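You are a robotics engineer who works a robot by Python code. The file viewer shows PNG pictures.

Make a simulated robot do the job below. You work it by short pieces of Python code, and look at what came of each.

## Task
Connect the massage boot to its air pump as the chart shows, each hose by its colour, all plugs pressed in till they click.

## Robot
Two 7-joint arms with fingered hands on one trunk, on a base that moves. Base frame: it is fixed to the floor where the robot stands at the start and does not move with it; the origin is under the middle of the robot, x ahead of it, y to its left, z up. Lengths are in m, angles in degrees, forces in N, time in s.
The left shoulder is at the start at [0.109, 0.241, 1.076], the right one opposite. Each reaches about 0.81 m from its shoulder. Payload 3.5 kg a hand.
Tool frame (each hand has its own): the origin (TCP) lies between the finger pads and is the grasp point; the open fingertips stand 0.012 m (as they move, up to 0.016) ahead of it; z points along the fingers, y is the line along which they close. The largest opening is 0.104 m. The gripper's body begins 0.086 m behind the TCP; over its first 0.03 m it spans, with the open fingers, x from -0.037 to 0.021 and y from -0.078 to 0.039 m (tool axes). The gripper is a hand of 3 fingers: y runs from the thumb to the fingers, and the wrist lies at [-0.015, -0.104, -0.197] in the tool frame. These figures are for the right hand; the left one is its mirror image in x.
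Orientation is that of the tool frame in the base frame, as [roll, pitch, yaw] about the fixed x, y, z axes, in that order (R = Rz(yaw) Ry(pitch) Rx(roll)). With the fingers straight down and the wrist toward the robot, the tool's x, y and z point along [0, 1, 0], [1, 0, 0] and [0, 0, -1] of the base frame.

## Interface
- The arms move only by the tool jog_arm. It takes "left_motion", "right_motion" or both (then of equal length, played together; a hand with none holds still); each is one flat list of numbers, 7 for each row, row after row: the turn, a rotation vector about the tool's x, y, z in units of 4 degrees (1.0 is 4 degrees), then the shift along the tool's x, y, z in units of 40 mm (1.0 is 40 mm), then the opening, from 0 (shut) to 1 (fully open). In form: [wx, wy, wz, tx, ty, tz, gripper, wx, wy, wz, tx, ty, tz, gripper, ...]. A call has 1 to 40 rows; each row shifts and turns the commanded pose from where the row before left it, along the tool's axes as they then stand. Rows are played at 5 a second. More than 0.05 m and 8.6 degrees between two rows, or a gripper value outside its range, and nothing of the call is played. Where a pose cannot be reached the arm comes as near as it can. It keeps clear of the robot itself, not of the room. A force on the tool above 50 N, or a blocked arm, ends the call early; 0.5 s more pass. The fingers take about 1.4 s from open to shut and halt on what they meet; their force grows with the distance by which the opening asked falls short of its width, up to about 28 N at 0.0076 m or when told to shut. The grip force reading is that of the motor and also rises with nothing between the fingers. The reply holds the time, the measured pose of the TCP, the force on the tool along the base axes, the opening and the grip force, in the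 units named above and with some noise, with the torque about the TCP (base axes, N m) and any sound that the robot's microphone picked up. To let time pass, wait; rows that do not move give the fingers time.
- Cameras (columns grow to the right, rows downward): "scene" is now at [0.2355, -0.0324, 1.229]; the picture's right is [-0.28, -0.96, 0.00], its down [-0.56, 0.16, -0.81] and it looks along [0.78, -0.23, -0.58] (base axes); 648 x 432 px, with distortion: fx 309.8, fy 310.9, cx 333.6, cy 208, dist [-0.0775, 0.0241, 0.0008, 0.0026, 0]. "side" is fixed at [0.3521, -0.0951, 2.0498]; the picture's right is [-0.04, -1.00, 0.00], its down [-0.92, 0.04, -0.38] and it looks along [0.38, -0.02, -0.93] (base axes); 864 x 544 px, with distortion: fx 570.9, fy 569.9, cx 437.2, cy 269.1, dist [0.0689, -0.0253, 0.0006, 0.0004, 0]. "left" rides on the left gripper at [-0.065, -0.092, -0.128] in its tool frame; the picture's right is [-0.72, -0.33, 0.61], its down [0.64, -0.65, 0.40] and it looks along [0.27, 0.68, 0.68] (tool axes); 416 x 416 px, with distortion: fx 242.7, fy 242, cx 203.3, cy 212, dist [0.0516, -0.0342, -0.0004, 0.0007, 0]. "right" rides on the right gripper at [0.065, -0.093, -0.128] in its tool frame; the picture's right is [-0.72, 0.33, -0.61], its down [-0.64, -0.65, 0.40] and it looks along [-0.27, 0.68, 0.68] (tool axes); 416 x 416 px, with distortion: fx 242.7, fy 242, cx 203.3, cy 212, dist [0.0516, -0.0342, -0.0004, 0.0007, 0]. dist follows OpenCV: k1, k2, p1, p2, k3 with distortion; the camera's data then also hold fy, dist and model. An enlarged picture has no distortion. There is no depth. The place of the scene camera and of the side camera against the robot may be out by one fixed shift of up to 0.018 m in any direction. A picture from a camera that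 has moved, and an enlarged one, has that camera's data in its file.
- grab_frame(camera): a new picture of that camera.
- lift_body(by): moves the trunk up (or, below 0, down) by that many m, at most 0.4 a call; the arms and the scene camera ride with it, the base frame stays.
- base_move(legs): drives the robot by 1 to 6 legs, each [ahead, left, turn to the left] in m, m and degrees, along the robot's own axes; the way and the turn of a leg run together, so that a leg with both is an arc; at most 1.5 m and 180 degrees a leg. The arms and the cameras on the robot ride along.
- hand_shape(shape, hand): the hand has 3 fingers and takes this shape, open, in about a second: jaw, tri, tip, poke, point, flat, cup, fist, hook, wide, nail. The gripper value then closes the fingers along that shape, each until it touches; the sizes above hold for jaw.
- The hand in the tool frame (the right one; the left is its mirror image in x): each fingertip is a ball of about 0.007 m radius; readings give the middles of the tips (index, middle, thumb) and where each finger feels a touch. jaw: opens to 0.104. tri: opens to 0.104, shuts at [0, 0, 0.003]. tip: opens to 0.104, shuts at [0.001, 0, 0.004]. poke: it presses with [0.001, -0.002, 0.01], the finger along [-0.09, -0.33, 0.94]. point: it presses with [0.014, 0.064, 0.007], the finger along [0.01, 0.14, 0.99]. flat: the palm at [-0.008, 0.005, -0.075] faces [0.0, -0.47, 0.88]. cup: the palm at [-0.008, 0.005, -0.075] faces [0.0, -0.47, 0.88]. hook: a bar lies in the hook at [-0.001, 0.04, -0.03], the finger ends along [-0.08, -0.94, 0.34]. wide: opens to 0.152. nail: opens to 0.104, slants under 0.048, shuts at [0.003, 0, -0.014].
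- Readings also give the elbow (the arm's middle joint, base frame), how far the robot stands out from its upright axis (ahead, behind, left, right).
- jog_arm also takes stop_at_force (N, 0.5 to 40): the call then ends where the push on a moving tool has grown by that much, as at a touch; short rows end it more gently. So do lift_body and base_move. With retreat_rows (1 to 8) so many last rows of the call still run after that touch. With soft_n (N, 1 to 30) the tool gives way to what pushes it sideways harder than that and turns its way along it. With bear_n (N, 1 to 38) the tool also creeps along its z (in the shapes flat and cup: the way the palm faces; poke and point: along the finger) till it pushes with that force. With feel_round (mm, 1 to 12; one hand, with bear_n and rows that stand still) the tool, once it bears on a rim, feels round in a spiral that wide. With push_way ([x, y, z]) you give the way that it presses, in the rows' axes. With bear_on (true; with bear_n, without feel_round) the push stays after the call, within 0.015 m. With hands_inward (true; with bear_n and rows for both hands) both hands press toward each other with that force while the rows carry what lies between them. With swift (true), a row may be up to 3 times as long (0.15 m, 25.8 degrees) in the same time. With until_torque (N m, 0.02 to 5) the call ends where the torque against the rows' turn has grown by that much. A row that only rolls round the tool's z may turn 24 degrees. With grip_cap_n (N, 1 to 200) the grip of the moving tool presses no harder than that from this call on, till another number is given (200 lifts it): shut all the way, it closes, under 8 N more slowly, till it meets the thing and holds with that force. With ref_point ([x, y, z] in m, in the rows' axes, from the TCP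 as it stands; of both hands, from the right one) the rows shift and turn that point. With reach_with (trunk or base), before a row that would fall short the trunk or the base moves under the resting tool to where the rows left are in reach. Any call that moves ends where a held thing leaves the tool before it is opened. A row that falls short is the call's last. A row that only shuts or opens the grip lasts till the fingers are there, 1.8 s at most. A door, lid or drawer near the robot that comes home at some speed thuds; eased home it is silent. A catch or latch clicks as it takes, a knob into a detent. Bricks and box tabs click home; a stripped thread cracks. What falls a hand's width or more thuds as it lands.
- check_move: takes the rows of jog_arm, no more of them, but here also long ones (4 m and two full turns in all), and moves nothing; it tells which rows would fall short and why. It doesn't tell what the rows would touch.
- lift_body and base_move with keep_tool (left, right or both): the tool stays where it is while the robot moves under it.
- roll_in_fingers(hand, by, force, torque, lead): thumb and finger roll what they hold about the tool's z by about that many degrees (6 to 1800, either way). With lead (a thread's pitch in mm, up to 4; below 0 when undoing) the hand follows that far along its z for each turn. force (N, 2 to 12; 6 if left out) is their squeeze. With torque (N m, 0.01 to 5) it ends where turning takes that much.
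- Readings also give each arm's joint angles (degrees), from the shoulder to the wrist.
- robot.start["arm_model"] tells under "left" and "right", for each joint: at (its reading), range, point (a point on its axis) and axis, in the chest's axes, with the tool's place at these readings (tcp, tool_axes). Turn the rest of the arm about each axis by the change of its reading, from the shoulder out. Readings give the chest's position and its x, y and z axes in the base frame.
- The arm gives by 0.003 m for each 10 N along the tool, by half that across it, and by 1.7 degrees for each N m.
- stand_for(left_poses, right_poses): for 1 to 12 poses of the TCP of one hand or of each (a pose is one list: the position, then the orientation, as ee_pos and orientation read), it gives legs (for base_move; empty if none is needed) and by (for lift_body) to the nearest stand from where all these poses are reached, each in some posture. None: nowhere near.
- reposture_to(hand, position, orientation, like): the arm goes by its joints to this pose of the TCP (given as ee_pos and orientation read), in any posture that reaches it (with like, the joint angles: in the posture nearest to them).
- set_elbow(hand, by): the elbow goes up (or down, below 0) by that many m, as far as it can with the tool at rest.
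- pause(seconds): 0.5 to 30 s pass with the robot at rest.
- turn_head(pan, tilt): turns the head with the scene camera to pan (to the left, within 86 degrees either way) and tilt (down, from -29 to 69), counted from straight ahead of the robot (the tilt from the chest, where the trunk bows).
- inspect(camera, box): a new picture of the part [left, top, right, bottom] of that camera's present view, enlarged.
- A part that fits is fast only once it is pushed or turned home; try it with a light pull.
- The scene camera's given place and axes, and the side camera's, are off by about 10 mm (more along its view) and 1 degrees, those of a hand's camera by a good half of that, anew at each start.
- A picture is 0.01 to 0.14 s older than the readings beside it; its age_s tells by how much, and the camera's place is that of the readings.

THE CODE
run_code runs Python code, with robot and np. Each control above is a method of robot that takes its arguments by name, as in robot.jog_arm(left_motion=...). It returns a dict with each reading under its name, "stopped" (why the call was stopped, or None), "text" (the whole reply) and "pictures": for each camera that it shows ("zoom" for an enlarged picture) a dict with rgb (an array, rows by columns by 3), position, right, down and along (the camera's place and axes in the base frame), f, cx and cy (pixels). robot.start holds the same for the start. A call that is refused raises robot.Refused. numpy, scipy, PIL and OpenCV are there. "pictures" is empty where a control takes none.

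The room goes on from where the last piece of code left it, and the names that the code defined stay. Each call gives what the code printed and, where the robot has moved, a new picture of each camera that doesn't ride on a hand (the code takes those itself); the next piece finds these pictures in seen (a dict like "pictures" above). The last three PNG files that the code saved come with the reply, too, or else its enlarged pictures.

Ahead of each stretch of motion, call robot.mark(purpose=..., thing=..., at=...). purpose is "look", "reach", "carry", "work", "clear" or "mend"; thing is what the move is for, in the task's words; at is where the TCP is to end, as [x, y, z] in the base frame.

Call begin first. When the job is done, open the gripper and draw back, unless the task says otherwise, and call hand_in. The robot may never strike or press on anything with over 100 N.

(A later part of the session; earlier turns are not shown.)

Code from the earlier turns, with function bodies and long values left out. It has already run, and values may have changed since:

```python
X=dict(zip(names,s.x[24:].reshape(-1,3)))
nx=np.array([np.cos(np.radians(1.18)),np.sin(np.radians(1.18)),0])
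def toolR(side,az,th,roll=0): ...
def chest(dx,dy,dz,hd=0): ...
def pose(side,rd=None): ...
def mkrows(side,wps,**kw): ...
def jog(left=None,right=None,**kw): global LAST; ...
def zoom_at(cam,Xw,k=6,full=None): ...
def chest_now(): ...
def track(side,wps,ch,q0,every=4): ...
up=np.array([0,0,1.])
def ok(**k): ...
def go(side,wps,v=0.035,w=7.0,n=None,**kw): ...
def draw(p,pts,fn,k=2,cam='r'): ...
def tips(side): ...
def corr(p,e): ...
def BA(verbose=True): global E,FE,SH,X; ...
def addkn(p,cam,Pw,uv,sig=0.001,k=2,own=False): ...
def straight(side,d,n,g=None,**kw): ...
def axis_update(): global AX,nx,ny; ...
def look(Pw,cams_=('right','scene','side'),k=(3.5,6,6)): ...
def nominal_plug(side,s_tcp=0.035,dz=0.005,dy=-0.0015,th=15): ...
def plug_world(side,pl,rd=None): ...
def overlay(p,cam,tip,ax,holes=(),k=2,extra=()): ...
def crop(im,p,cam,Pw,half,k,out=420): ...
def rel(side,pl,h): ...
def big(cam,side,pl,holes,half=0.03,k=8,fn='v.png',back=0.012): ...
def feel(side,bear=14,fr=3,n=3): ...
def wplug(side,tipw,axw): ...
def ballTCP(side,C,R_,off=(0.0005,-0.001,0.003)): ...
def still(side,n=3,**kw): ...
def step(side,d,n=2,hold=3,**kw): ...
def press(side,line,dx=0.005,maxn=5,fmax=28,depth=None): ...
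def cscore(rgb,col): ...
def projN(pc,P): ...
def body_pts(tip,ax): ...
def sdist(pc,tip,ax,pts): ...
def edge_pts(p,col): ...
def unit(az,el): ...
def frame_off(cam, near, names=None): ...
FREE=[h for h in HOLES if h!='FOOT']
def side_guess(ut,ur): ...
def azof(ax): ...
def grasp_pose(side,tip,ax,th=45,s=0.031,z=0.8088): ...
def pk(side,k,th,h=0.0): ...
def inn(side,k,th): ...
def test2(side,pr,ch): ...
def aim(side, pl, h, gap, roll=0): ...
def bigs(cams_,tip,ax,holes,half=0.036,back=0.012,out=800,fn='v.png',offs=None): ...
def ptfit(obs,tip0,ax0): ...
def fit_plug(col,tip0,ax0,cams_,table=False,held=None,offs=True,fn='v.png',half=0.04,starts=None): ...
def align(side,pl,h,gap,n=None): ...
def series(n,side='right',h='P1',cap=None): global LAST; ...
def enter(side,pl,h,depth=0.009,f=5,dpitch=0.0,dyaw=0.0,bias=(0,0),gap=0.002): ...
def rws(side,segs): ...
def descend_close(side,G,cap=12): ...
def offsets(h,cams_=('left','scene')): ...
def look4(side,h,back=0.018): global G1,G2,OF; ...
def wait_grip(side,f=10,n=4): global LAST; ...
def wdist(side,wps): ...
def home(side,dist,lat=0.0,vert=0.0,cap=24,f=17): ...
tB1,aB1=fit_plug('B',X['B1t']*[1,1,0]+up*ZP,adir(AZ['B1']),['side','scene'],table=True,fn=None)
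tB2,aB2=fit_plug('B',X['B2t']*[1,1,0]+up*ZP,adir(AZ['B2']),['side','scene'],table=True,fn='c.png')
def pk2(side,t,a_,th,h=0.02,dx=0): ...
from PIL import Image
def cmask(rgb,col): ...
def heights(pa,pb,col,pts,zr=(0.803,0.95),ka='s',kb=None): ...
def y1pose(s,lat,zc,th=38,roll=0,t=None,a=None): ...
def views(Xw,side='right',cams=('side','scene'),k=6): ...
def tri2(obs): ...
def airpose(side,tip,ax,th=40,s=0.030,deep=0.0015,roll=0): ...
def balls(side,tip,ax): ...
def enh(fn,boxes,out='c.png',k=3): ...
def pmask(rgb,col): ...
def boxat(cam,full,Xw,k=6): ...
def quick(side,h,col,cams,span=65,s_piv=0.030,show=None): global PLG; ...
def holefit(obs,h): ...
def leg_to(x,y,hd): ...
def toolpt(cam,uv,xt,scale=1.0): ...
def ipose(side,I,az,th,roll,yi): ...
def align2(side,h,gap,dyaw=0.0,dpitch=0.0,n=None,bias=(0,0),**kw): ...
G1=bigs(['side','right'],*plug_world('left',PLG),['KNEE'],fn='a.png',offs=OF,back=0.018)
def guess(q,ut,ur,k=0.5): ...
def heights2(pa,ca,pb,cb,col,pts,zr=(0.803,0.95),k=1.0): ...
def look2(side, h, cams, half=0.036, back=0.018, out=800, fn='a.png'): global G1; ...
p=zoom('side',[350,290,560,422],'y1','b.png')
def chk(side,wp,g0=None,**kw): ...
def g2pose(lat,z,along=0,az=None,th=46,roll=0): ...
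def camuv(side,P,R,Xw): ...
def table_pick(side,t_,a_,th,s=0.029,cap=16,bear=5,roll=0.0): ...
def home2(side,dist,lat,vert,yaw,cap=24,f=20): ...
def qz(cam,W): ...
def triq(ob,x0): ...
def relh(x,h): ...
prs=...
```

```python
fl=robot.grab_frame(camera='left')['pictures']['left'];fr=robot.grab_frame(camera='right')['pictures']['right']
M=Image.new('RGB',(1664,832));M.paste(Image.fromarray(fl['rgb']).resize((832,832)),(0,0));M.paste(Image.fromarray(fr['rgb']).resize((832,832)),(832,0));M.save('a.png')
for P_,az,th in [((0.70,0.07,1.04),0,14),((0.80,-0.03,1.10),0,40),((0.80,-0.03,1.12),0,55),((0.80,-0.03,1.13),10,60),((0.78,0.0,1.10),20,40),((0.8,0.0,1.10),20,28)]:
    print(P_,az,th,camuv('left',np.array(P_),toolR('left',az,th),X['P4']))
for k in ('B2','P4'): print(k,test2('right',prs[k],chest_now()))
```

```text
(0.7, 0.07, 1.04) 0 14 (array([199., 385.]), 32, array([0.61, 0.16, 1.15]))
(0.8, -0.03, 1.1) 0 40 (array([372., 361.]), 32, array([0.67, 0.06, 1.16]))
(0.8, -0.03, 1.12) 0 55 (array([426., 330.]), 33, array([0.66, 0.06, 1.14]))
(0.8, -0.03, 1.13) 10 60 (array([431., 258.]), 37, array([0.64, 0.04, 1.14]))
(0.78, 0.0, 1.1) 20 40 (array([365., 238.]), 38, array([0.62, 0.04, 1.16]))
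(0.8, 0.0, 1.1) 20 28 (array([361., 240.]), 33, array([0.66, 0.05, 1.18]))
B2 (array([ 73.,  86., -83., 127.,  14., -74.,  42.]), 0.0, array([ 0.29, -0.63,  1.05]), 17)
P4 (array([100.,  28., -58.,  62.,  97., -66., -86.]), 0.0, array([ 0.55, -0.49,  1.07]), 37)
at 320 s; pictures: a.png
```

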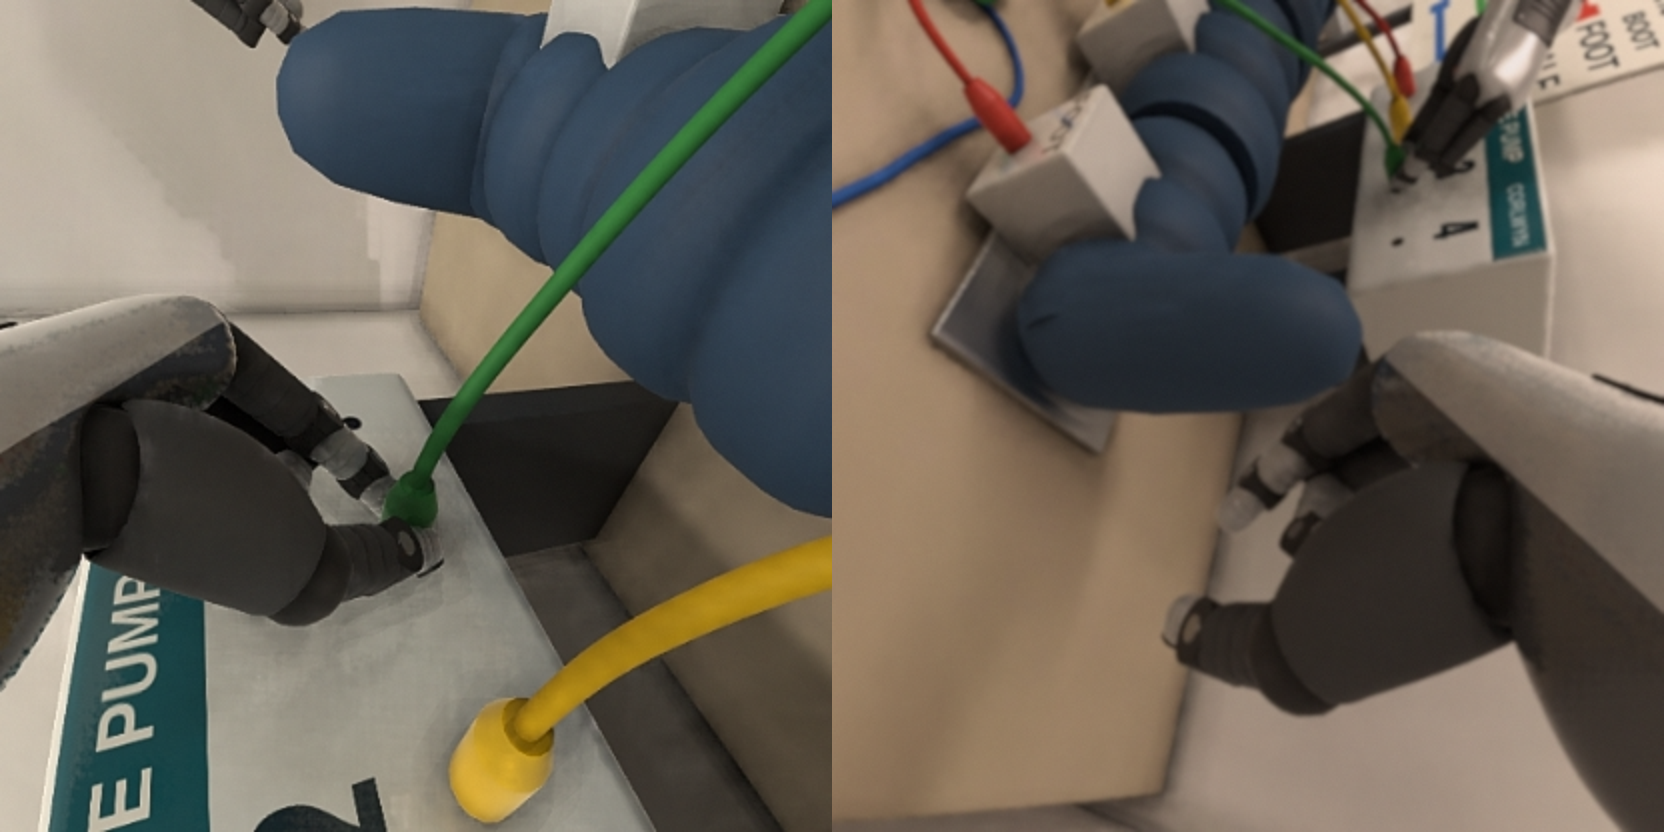

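```python
tB2n,aB2n=fit_plug('blue',tB2,aB2,['side','scene'],table=True,offs=True,fn='a.png')
tB1n,aB1n=fit_plug('blue',tB1,aB1,['side','scene'],table=True,offs=True,fn=None)
p=zoom_at('side',np.array([0.67,-0.32,0.82]),k=5);Image.fromarray(p['rgb']).save('b.png')
p=zoom_at('scene',np.array([0.67,-0.32,0.82]),k=4);Image.fromarray(p['rgb']).resize((972,648)).save('c.png')
```

```text
Traceback (most recent call last):
  File "code204", line 1, in <module>
    tB2n,aB2n=fit_plug('blue',tB2,aB2,['side','scene'],table=True,offs=True,fn='a.png')
              ~~~~~~~~^^^^^^^^^^^^^^^^^^^^^^^^^^^^^^^^^^^^^^^^^^^^^^^^^^^^^^^^^^^^^^^^^
  File "code58", line 22, in fit_plug
    e=edge_pts(p,col);e=e[np.abs(sdist(pc,tip0,ax0,e))<0.008*sc];e=e[::max(1,int(sc/2500))]
  File "code49", line 22, in edge_pts
    a_=sc if axn==0 else sc.T;i,j=np.nonzero((a_[:-1]>0)!=(a_[1:]>0));t=a_[i,j]/(a_[i,j]-a_[i+1,j])
                                              ~~^^^^^
TypeError: 'NoneType' object is not subscriptable
at 320 s; pictures: 1876_zoom.png
```

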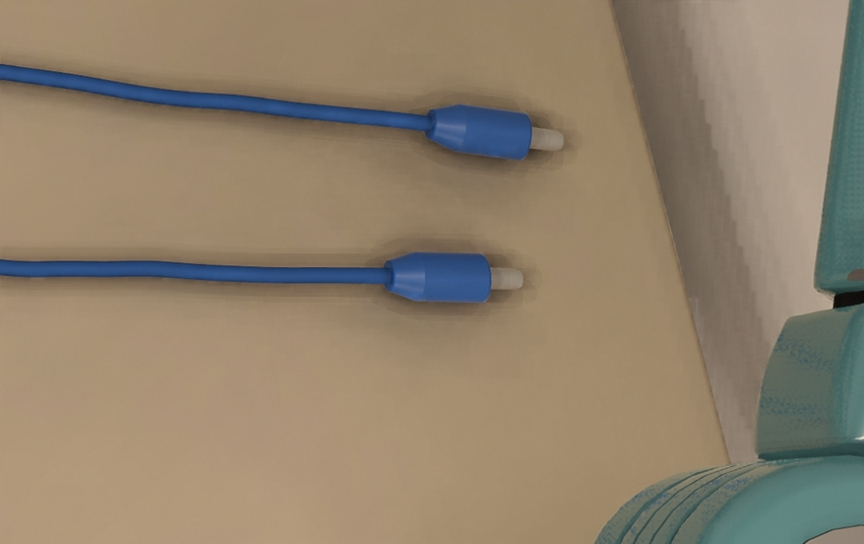

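```python
tB2n,aB2n=fit_plug('B',tB2,aB2,['side','scene'],table=True,offs=True,fn='a.png')
tB1n,aB1n=fit_plug('B',tB1,aB1,['side','scene'],table=True,offs=True,fn=None)
p=zoom_at('side',np.array([0.67,-0.32,0.82]),k=5);Image.fromarray(p['rgb']).save('b.png')
p=zoom_at('scene',np.array([0.67,-0.32,0.82]),k=4);Image.fromarray(p['rgb']).resize((972,648)).save('c.png')
```

```text
scene frame offset mm [-0.1 -0.2] n 2 spread [0.2 0.1]
  side inliers 283 / 345 extra offset mm [0. 0.]
  scene inliers 388 / 453 extra offset mm [-0.1 -0.3]
tip [ 0.6154 -0.675   0.8095] az -94.3 el 0.0 sd mm [0.1 0.1 4. ] deg [ 0.1 10. ]
scene frame offset mm [-0.1 -0.2] n 2 spread [0.2 0.1]
  side inliers 286 / 355 extra offset mm [-0.   0.1]
  scene inliers 354 / 412 extra offset mm [-0.1 -0.3]
tip [ 0.6661 -0.7013  0.8095] az -100.7 el 0.0 sd mm [0.1 0.1 4. ] deg [ 0.2 10. ]
at 320 s; pictures: a.png, b.png, c.png
```

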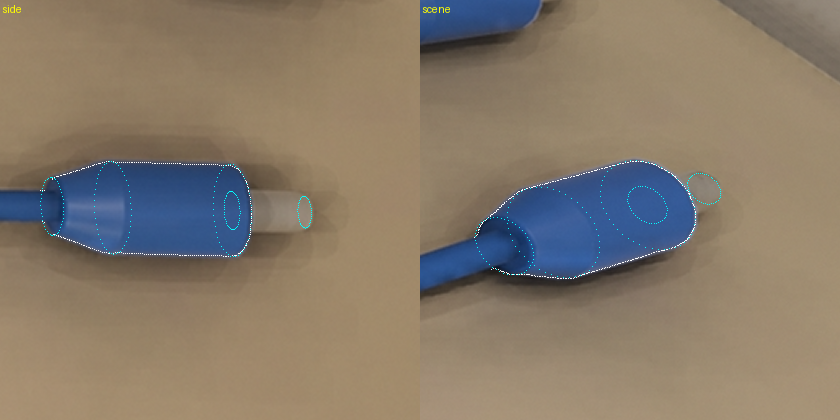

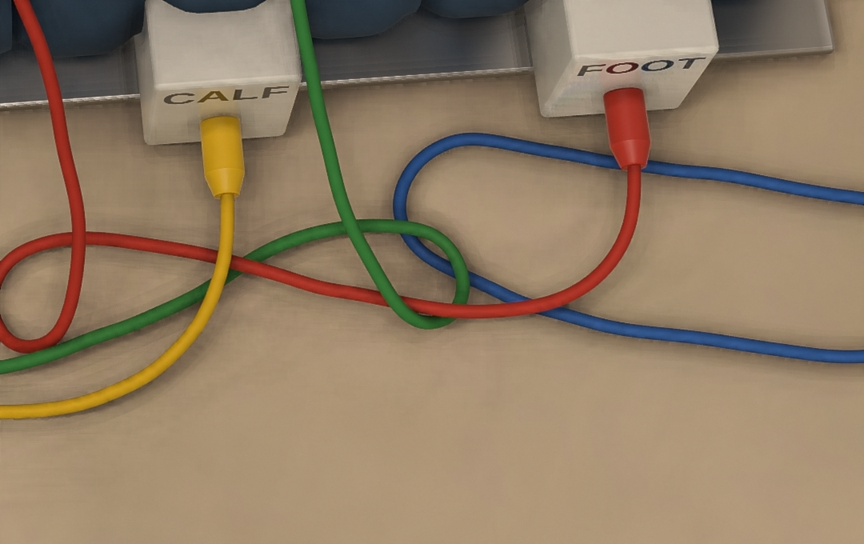

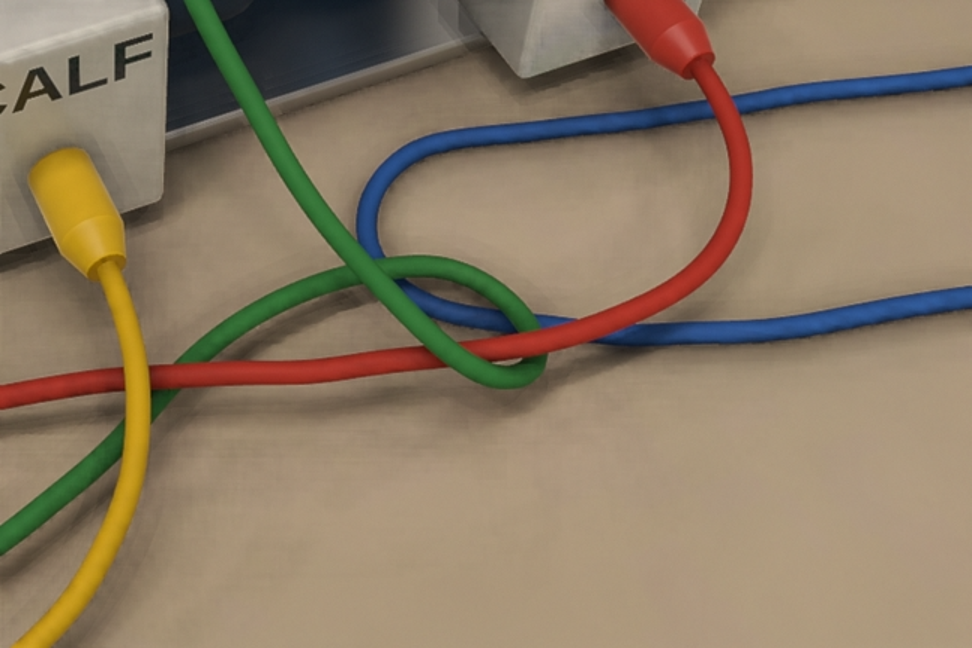

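```python
tB2,aB2,tB1,aB1=tB2n,aB2n,tB1n,aB1n
PL,RL=pose('left');PR,RR=pose('right')
Lpark=(np.array([0.79,-0.02,1.10]),toolR('left',15,35))
print(camuv('left',*Lpark,X['P4']))
wpl=[(PL-RL[:,2]*0.05,RL,0.25),(np.array([0.84,-0.17,1.10]),toolR('left',5,38),0.25),(*Lpark,0.25)]
Pg,Rg=grasp_pose('right',tB2,aB2,46,0.029);Ph=Pg+up*0.011
wpr=[(np.array([0.70,-0.64,0.95]),toolR('right',-60,38),0.22),(Pg+up*0.05+np.array([0.01,0,0]),toolR('right',-90,45),0.22),(Ph,Rg,0.22)]
chk('left',wpl,0.25);chk('right',wpr)
Pi,Ri=ipose('right',X['P4']-nx*0.040,AX,44,0,0)
wpc=[(Pg+up*0.03,Rg,0.22),(np.array([0.645,-0.61,0.94]),toolR('right',-88,46),0.22),(np.array([0.69,-0.53,1.03]),toolR('right',-62,46),0.22),(np.array([0.73,-0.41,1.07]),toolR('right',-28,45),0.22),(np.array([0.81,-0.335,1.05]),toolR('right',-3,44),0.22),(Pi,Ri,0.22)]
print(wdist('right',wpr+wpc));chk('right',wpr+wpc,v=0.048,w=8.4)
```

```text
(array([363., 283.]), 36, array([0.64, 0.04, 1.17]))
11 0.372 every row is in reach
14 0.304 every row is in reach
[0.555 0.54  0.51  0.48  0.451 0.423 0.395 0.37  0.346 0.325 0.311 0.304 0.307 0.302 0.293 0.289 0.287 0.285 0.287 0.291 0.296 0.3   0.305 0.312
 0.321 0.333 0.351 0.376 0.407 0.437 0.465 0.486 0.495]
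27 0.285 every row is in reach
at 320 s; pictures: scene, side
```

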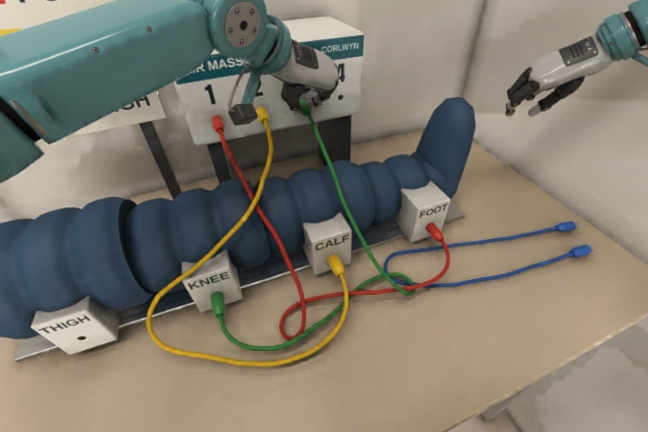

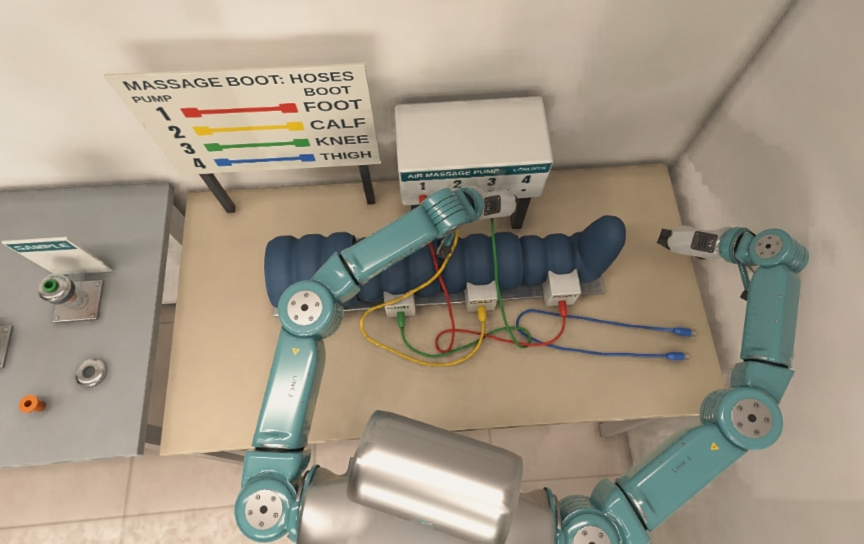

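```python
robot.mark(purpose='clear',thing='green plug in pump socket 3',at=[0.79,-0.02,1.10])
rows=rws('left',[(nx*0.002-ny*0.0015,1)])+[0,0,0,0,0,0,0.25]
r=jog(left=rows,grip_cap_n=200)
PL,RL=pose('left')
r=jog(left=mkrows('left',[(PL-RL[:,2]*0.05,RL,0.25)],n=3,ease=False))
robot.mark(purpose='reach',thing='blue hose plug on the table',at=[float(v) for v in Ph])
rl=mkrows('left',wpl[1:],n=14);rr=mkrows('right',wpr,n=14)
assert ok(left_motion=rl,right_motion=rr)
r=jog(left=rl,right=rr)
balls('right',tB2,aB2)
t_,a_=fit_plug('B',tB2,aB2,['side','scene','right'],table=True,offs=False,fn='a.png')
balls('right',t_,a_)
```

```text
t 321.3 stopped: None
  left [0.922, -0.2498, 1.0121] [179.7, -40.3, -0.4] F [-0.2, 0.5, -0.6] T [0.04, 0.03, -0.02] w 0.0278 gf 0.0
    q [114.4, 1.9, -87.6, 55.0, 83.7, -46.8, -38.3] el [0.6511, 0.0856, 1.1288] tips [[-0.0009, 0.0206, 0.0044], [0.0088, -0.0043, -0.0495], [-0.0007, -0.0216, 0.0027]]
  >> left joints allow a turn about the tool's z of: [20.0, -120.0]
t 322.4 stopped: None
  left [0.8903, -0.25, 1.0499] [179.7, -40.3, -0.4] F [0.3, 0.0, 0.8] T [0.03, -0.02, -0.07] w 0.0278 gf 0.0
    q [119.7, 4.5, -88.2, 63.3, 83.6, -49.9, -30.8] el [0.6478, 0.1016, 1.1595] tips [[-0.0009, 0.0206, 0.0044], [0.0092, -0.0041, -0.047], [-0.0007, -0.0216, 0.0027]]
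  >> left joints allow a turn about the tool's z of: [30.0, -120.0]
t 325.8 stopped: None
  left [0.7884, -0.021, 1.1028] [-179.6, -35.0, 14.8] F [0.5, -0.6, 0.3] T [0.02, -0.01, 0.01] w 0.0273 gf 0.2
    q [132.9, 45.2, -85.8, 111.7, 85.9, -67.5, -5.6] el [0.5891, 0.3082, 1.1918] tips [[-0.0009, 0.0206, 0.0044], [0.0092, -0.0041, -0.047], [-0.0007, -0.0216, 0.0027]]
  right [0.6181, -0.6464, 0.8216] [179.7, 46.1, 85.3] F [-0.3, -0.2, 0.7] T [0.0, 0.02, 0.04] w 0.0206 gf 0.1
    q [107.4, 86.9, -116.9, 127.4, 15.8, -73.8, 42.5] el [0.2889, -0.6329, 1.0662] tips [[-0.0003, 0.0184, 0.0044], [-0.0093, -0.0035, -0.0469], [0.0, -0.02, 0.0031]]
  >> left joints allow a turn about the tool's z of: [170.0, -180.0]
  >> right joints allow a turn about the tool's z of: [70.0, -230.0]
  ball 0 s 0.0252 lat 0.0189 up 0.0093
  ball 2 s 0.0265 lat -0.0195 up 0.0099
  side inliers 114 / 211 extra offset mm [-0.   0.1]
  scene inliers 121 / 726 extra offset mm [-0.7 -0.3]
  right inliers 316 / 459 extra offset mm [-0.7 -0.7]
tip [ 0.6162 -0.6749  0.8095] az -92.9 el 0.0 sd mm [0.1 0.1 4. ] deg [ 0.2 10. ]
  ball 0 s 0.0247 lat 0.0188 up 0.0093
  ball 2 s 0.0269 lat -0.0196 up 0.0099
at 326 s; pictures: scene, side, a.png
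```

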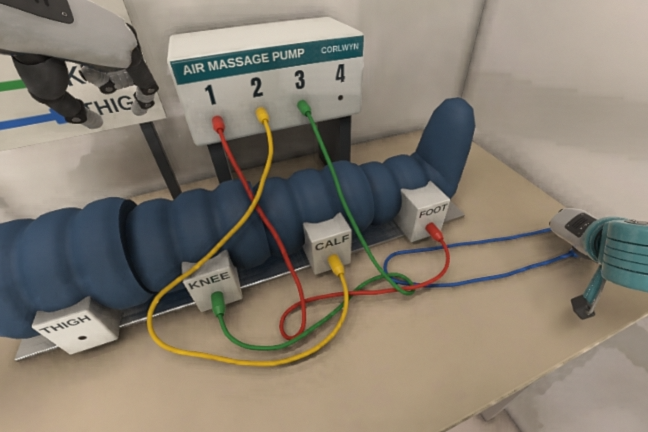

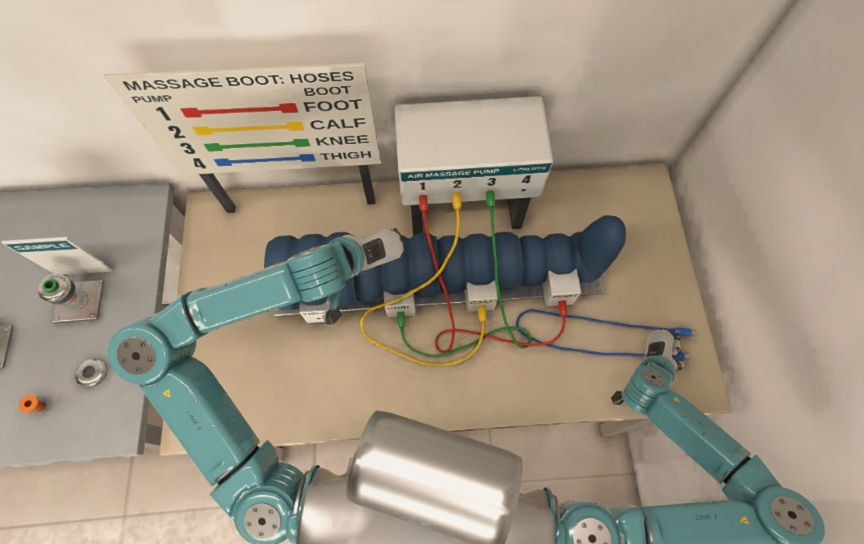

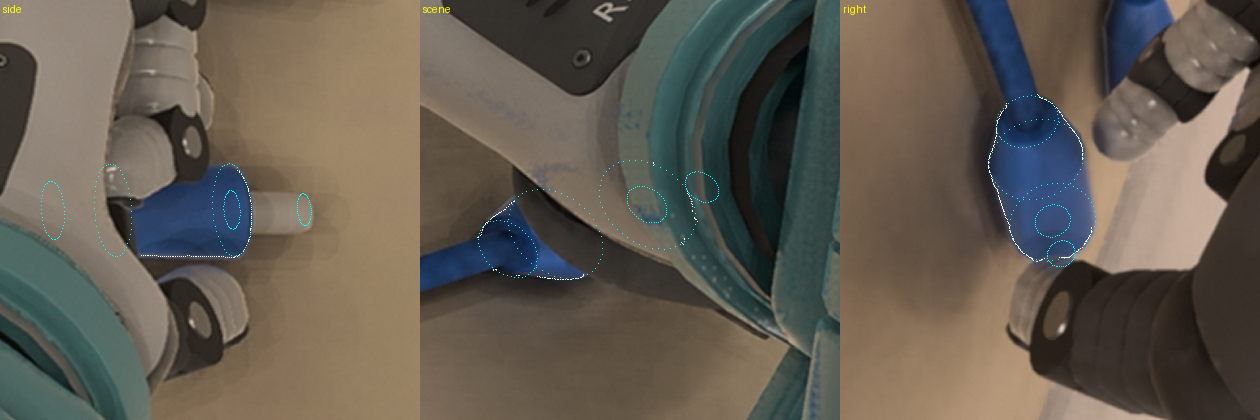

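```python
BOX={};OF={}
for cam in ('side','left','scene'):
    full=robot.grab_frame(camera=cam)['pictures'][cam];BOX[cam]=boxat(cam,full,X['P4']-nx*0.02,k=6 if cam!='scene' else 5)
    if cam!='side': OF[cam]=frame_off(cam,X['P4'],['P4'])
print(BOX,OF)
ims=[robot.inspect(camera=c,box=BOX[c])['pictures']['zoom']['rgb'] for c in BOX]
M=Image.new('RGB',(864+544+816,544));x0=0
for im in ims:
    im=Image.fromarray(im);im=im.resize((int(im.width*544/im.height),544));M.paste(im,(x0,0));x0+=im.width
M.save('a.png')
```

```text
left frame offset mm [ 1.9 -0.1] n 1 spread [0. 0.]
scene frame offset mm [-0.2 -0.2] n 1 spread [0. 0.]
{'side': [452, 153, 596, 243], 'left': [148, 98, 217, 167], 'scene': [280, 58, 409, 144]} {'left': array([ 0.0019, -0.0001]), 'scene': array([-0.0002, -0.0002])}
at 326 s; pictures: none, as the robot has not moved
```

```python
tB,aB=(t_+tB2)/2,unit(np.radians(-93.8),0)
r=table_pick('right',tB,aB,th=46,s=0.029,cap=16,bear=5)
PLG=wplug('right',tB,aB);print(PLG)
```

```text
t 327.0 stopped: None
  right [0.6187, -0.6426, 0.8131] [-179.7, 45.8, 86.9] F [0.1, -0.6, 0.6] T [-0.02, -0.03, -0.01] w 0.0206 gf 0.0
    q [106.2, 86.0, -117.5, 126.8, 14.7, -72.9, 43.5] el [0.2964, -0.6322, 1.0669] tips [[-0.0003, 0.0184, 0.0044], [-0.0093, -0.0035, -0.0469], [0.0, -0.02, 0.0031]]
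  >> right joints allow a turn about the tool's z of: [70.0, -230.0]
  ball 0 s 0.0293 lat 0.0191 up 0.0007
  ball 2 s 0.0301 lat -0.0193 up 0.0015
t 328.8 stopped: None
  right [0.6202, -0.6412, 0.8103] [179.8, 46.0, 86.5] F [1.9, 0.2, 5.8] T [-0.08, -0.1, 0.02] w 0.0097 gf 16.0
    q [105.6, 85.6, -117.6, 126.5, 13.7, -72.8, 44.4] el [0.2968, -0.6335, 1.0652] tips [[0.0001, 0.0136, 0.0047], [-0.0091, -0.0043, -0.0487], [0.0004, -0.0133, 0.0031]]
  >> left_mean force: [0.03, -0.13, -0.21]
  >> right_mean force: [0.73, -0.16, 4.43]
  >> right_touch: [[0.0013, 0.0123, 0.0078], -, [-0.0005, -0.008, 0.0035]]
  >> right joints allow a turn about the tool's z of: [60.0, -230.0]
  ball 0 s 0.0308 lat 0.0158 up -0.0025
  ball 2 s 0.0319 lat -0.0111 up -0.0017
(array([-0.023 , -0.0024,  0.025 ]), array([-0.6946, -0.0077,  0.7193]))
at 329 s; pictures: scene, side
```

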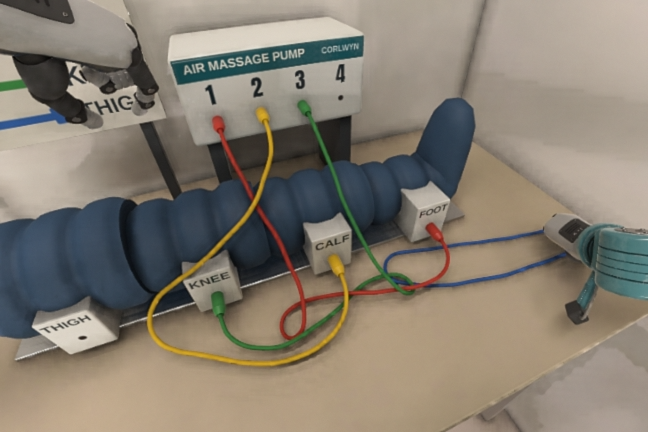

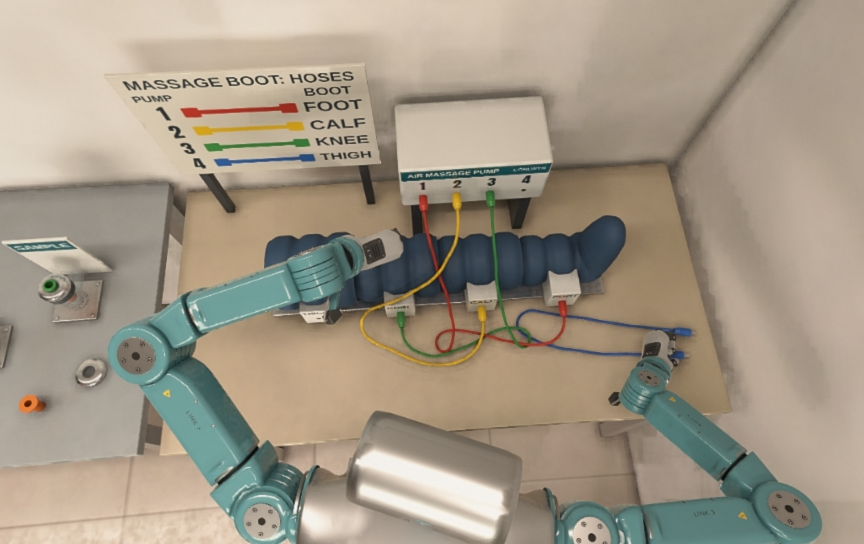

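View /workdir/runs/start0/a.png

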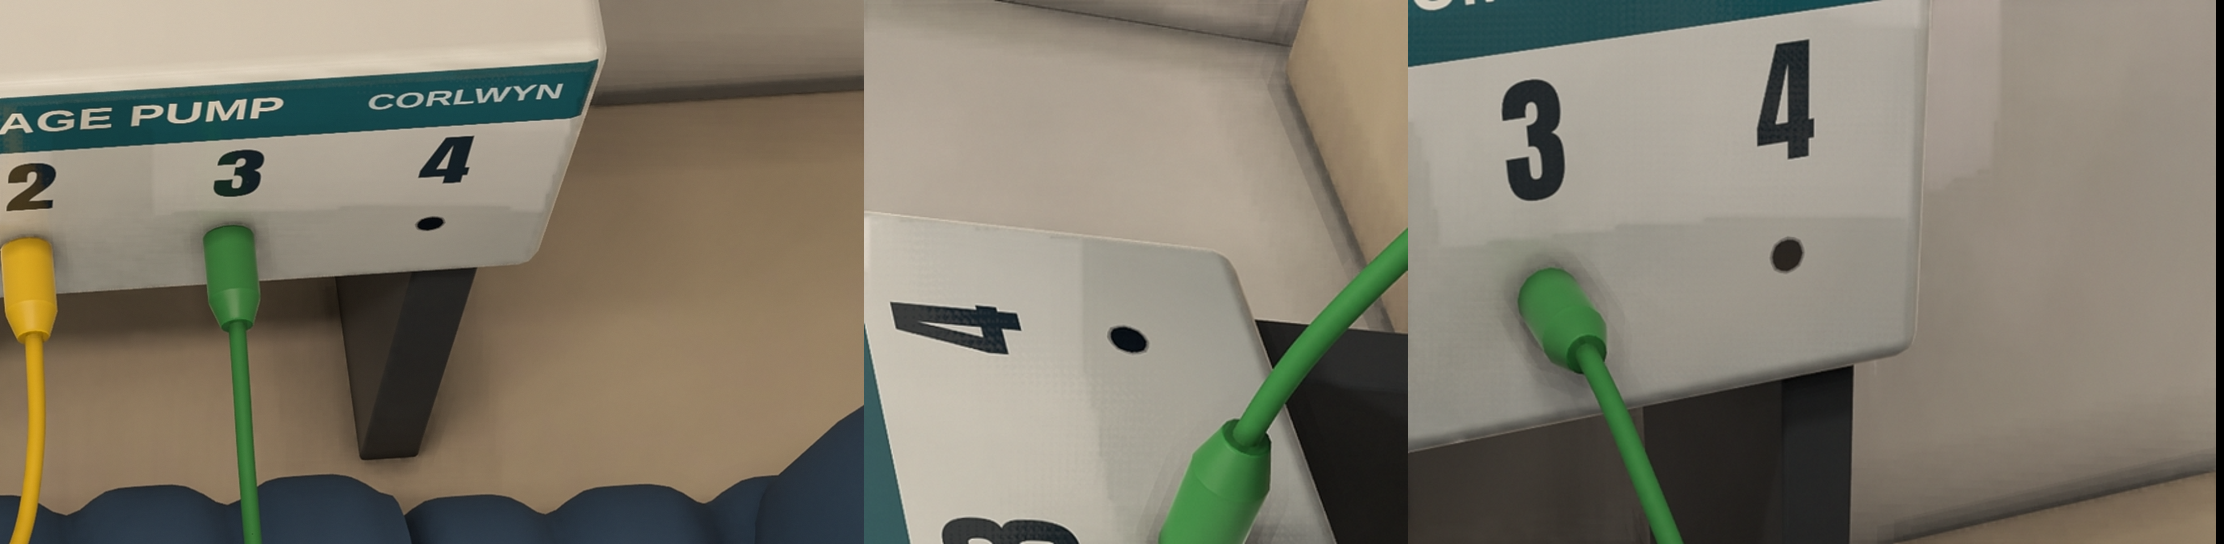

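```python
PLG=(np.array([-0.023,0.0003,0.025]),np.array([-0.6946,0.0,0.7193]))
P_,R_=pose('right');Ri=toolR('right',AX,43);Pi=X['P4']-nx*0.012-Ri@PLG[0]
wpc=[(P_+up*0.03,R_,0),(np.array([0.645,-0.61,0.94]),toolR('right',-88,46),0),(np.array([0.69,-0.53,1.03]),toolR('right',-62,46),0),(np.array([0.73,-0.41,1.06]),toolR('right',-28,45),0),(np.array([0.81,-0.335,1.045]),toolR('right',-3,44),0),(Pi,Ri,0)]
robot.mark(purpose='carry',thing='blue plug to pump socket 4',at=[float(v) for v in Pi])
r=go('right',wpc,v=0.033,w=7)
look2('right','P4',('side','left'));d=rel('right',PLG,'P4')
```

```text
t 333.5 stopped: None
  right [0.8909, -0.324, 1.0126] [179.6, 42.9, -179.1] F [0.3, 0.0, -0.4] T [-0.02, -0.02, -0.03] w 0.0097 gf 7.1
    q [111.5, 39.3, -84.9, 74.5, 115.7, -50.8, -84.7] el [0.5138, -0.5319, 1.1139] tips [[0.0009, 0.0138, 0.0048], [-0.0095, -0.0019, -0.0595], [0.0, -0.0142, 0.0033]]
  >> right_touch: [[0.0009, 0.0092, 0.0042], -, [0.0005, -0.0074, 0.0037]]
  >> right joints allow a turn about the tool's z of: [30.0, -120.0]
   err mm [ 0.4 -3.6 -0.8] deg [ 0.3  0.1 -0. ]
tip rel hole mm (in,left,up) [-11.7  -3.6  -0.9] yaw,pitch -0.0 -3.1
at 334 s; pictures: scene, side, a.png
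```

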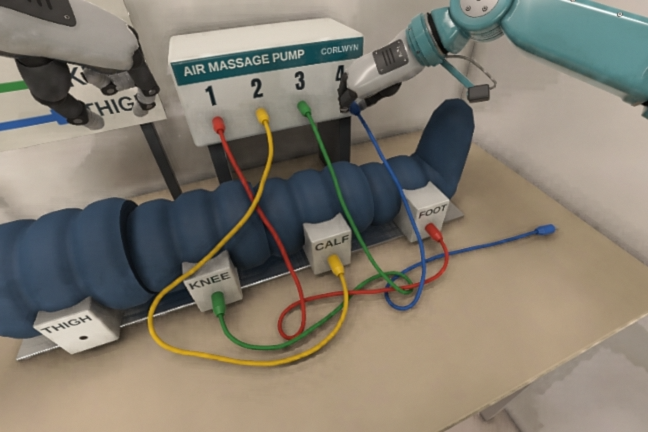

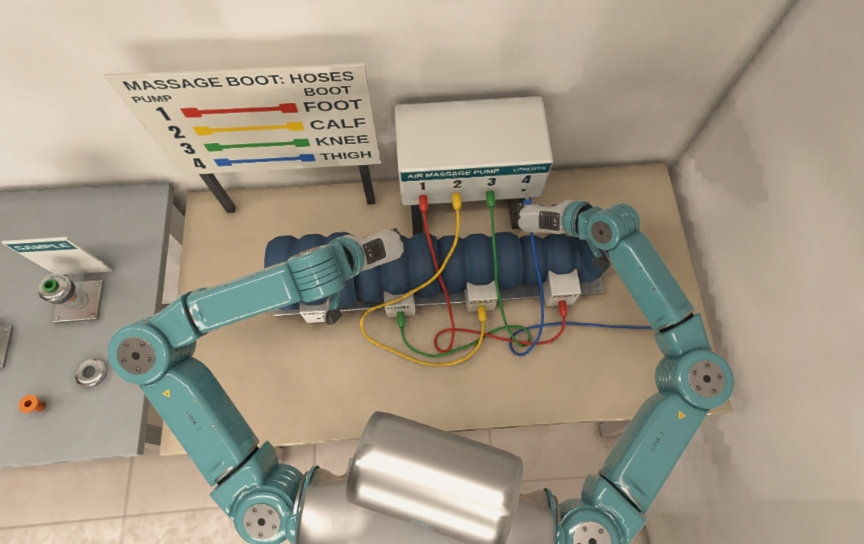

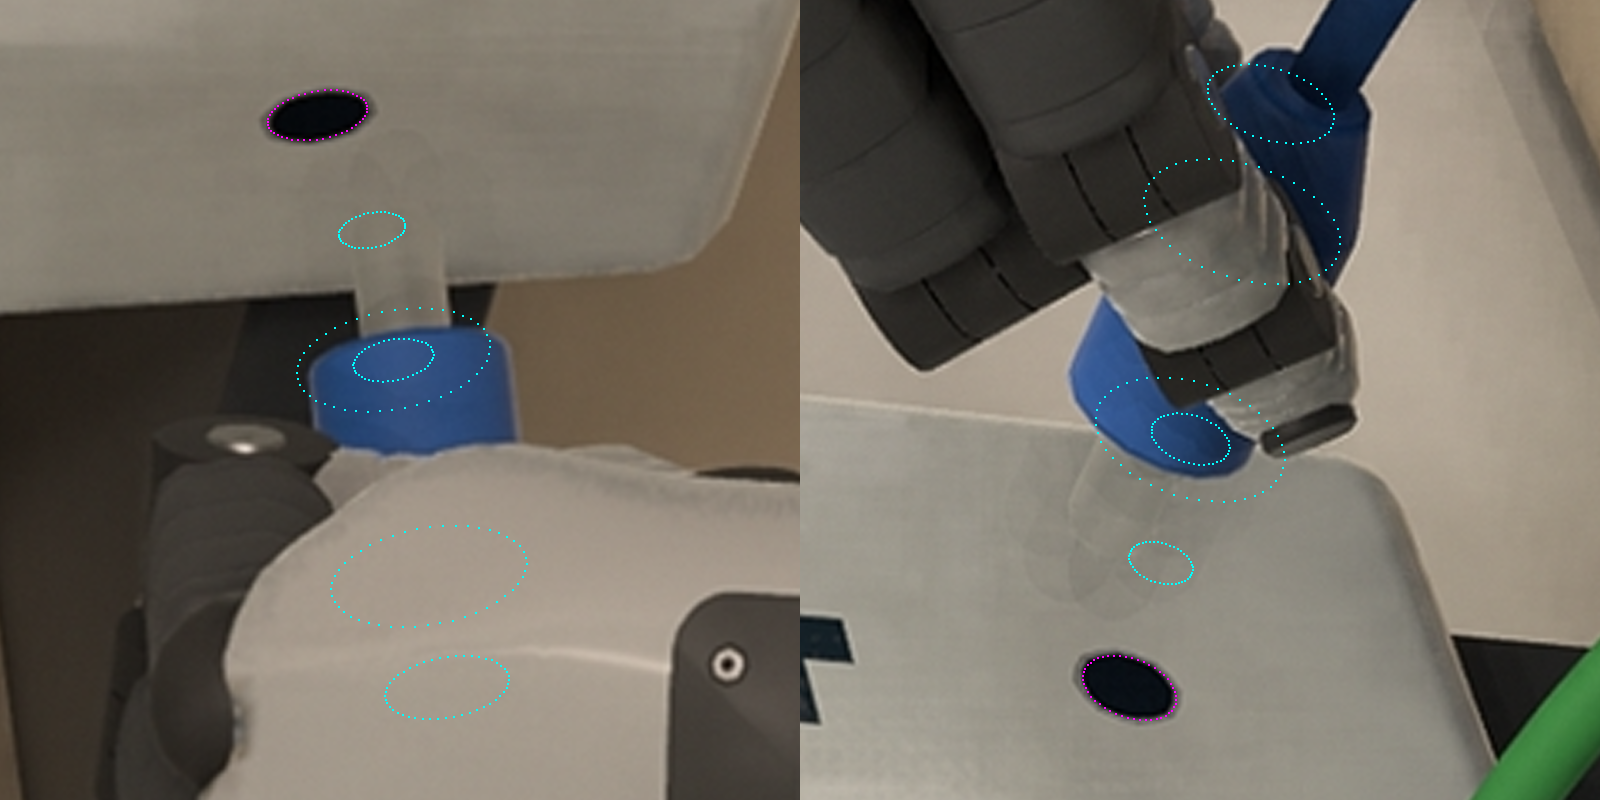

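```python
obs=[(G1['side'],0,(396,214)),(G1['side'],.0138,(410,360)),(G1['left'],0,(1112,527)),(G1['left'],.0138,(1165,412)),(G1['left'],.048,(1313,92))]
t_,a_=ptfit(obs,*plug_world('right',PLG));PLG=wplug('right',t_,a_);d=rel('right',PLG,'P4')
mv=nx*(-0.003-d[0])-ny*d[1]-up*d[2]
assert np.linalg.norm(mv)<0.02
robot.mark(purpose='carry',thing='blue plug to pump socket 4',at=[float(v) for v in pose('right')[0]+mv])
r=jog(right=rws('right',[(mv*.7,1),(mv*.3,1),(nx*0,1)]))
look2('right','P4',('side','left'));d=rel('right',PLG,'P4')
```

```text
res mm [ 0.2  0.4  0.1  0.2 -0.3  0.5 -0.   0.1 -0.   0.1]
tip rel hole mm (in,left,up) [-13.5  -5.    4.3] yaw,pitch -1.5 7.2
t 334.4 stopped: None
  right [0.9008, -0.3177, 1.0084] [179.7, 42.9, -179.1] F [-0.9, -0.1, 0.5] T [-0.02, -0.02, 0.02] w 0.0096 gf 7.4
    q [110.7, 37.2, -84.7, 71.8, 115.5, -50.6, -85.6] el [0.5194, -0.5234, 1.1113] tips [[0.0009, 0.0138, 0.0048], [-0.0095, -0.0019, -0.0595], [0.0, -0.0142, 0.0033]]
  >> right_touch: [[0.0014, 0.0092, 0.0052], -, [0.0, -0.0086, 0.0031]]
  >> right joints allow a turn about the tool's z of: [30.0, -110.0]
tip rel hole mm (in,left,up) [-3.5  1.1  0.1] yaw,pitch -1.6 7.2
at 335 s; pictures: scene, side, a.png
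```

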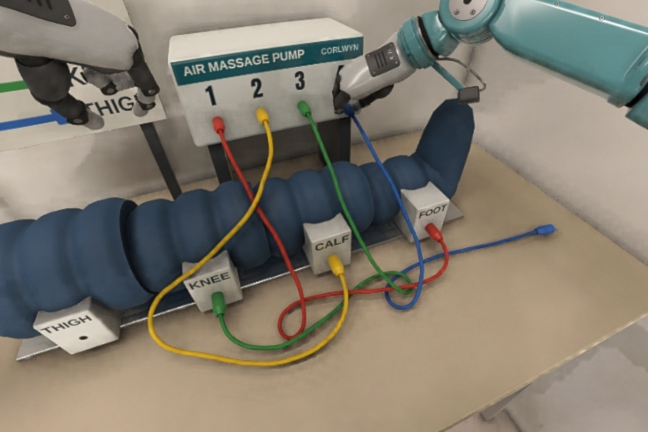

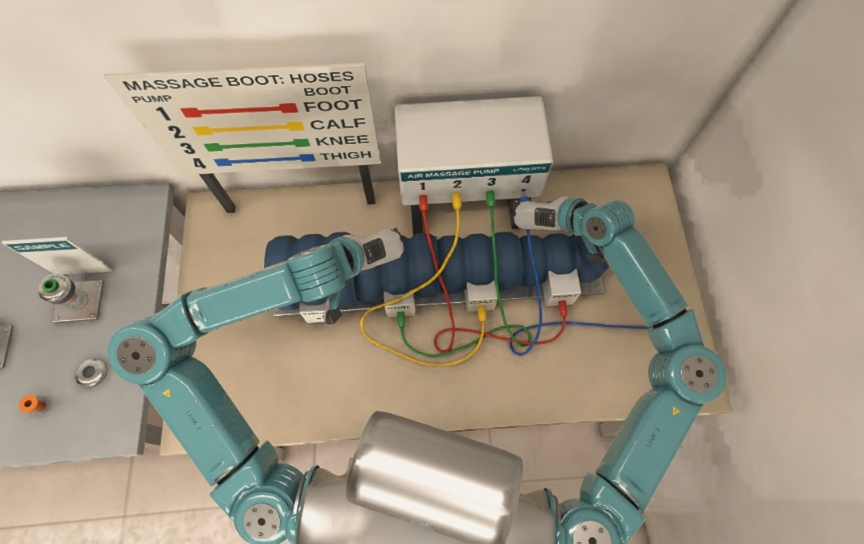

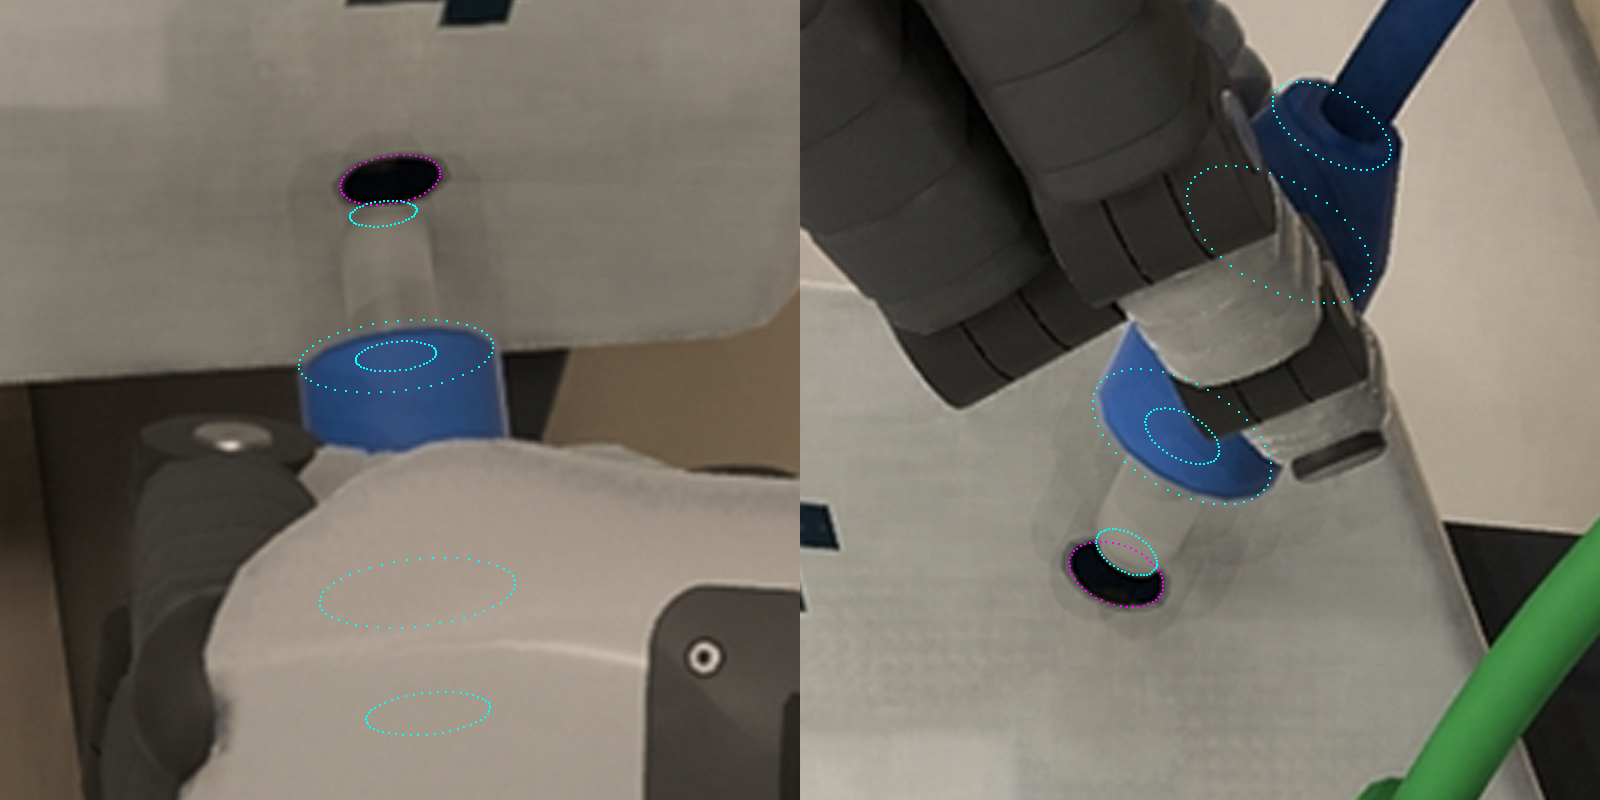

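```python
obs=[(G1['side'],0,(385,226)),(G1['side'],.0138,(400,361)),(G1['left'],0,(1134,550)),(G1['left'],.0138,(1189,434)),(G1['left'],.048,(1339,120))]
t_,a_=ptfit(obs,*plug_world('right',PLG));PLG=wplug('right',t_,a_);d=rel('right',PLG,'P4')
robot.mark(purpose='work',thing='press blue plug into pump socket 4',at=[float(v) for v in pose('right')[0]+nx*(0.0138-d[0])])
r=jog(right=rws('right',[(nx*0.001-ny*d[1]-up*(d[2]+0.0002),1),(nx*0.001,1),(nx*(0.0035-d[0]-0.002),3),(nx*0,1)]),stop_at_force=5)
look2('right','P4',('side','left'));d=rel('right',PLG,'P4')
```

```text
res mm [-0.  -0.5 -0.1  0.2  0.1 -0.1  0.1 -0.2 -0.1 -0. ]
tip rel hole mm (in,left,up) [-3.8  0.9 -0.6] yaw,pitch -1.2 7.0
t 335.9 stopped: None
  right [0.9083, -0.3189, 1.0072] [179.7, 42.9, -179.1] F [-1.4, -1.2, -0.8] T [0.04, -0.03, -0.02] w 0.0097 gf 7.2
    q [110.4, 35.8, -84.2, 69.2, 115.8, -51.2, -86.9] el [0.5289, -0.5175, 1.1102] tips [[0.0008, 0.0132, 0.0055], [-0.0095, -0.0019, -0.0595], [0.001, -0.0146, 0.0034]]
  >> right_touch: [[0.001, 0.0087, 0.0047], -, [0.0001, -0.0089, 0.0029]]
  >> right joints allow a turn about the tool's z of: [30.0, -100.0]
tip rel hole mm (in,left,up) [ 3.7 -0.5 -1.8] yaw,pitch -1.2 7.0
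at 336 s; pictures: scene, side, a.png
```

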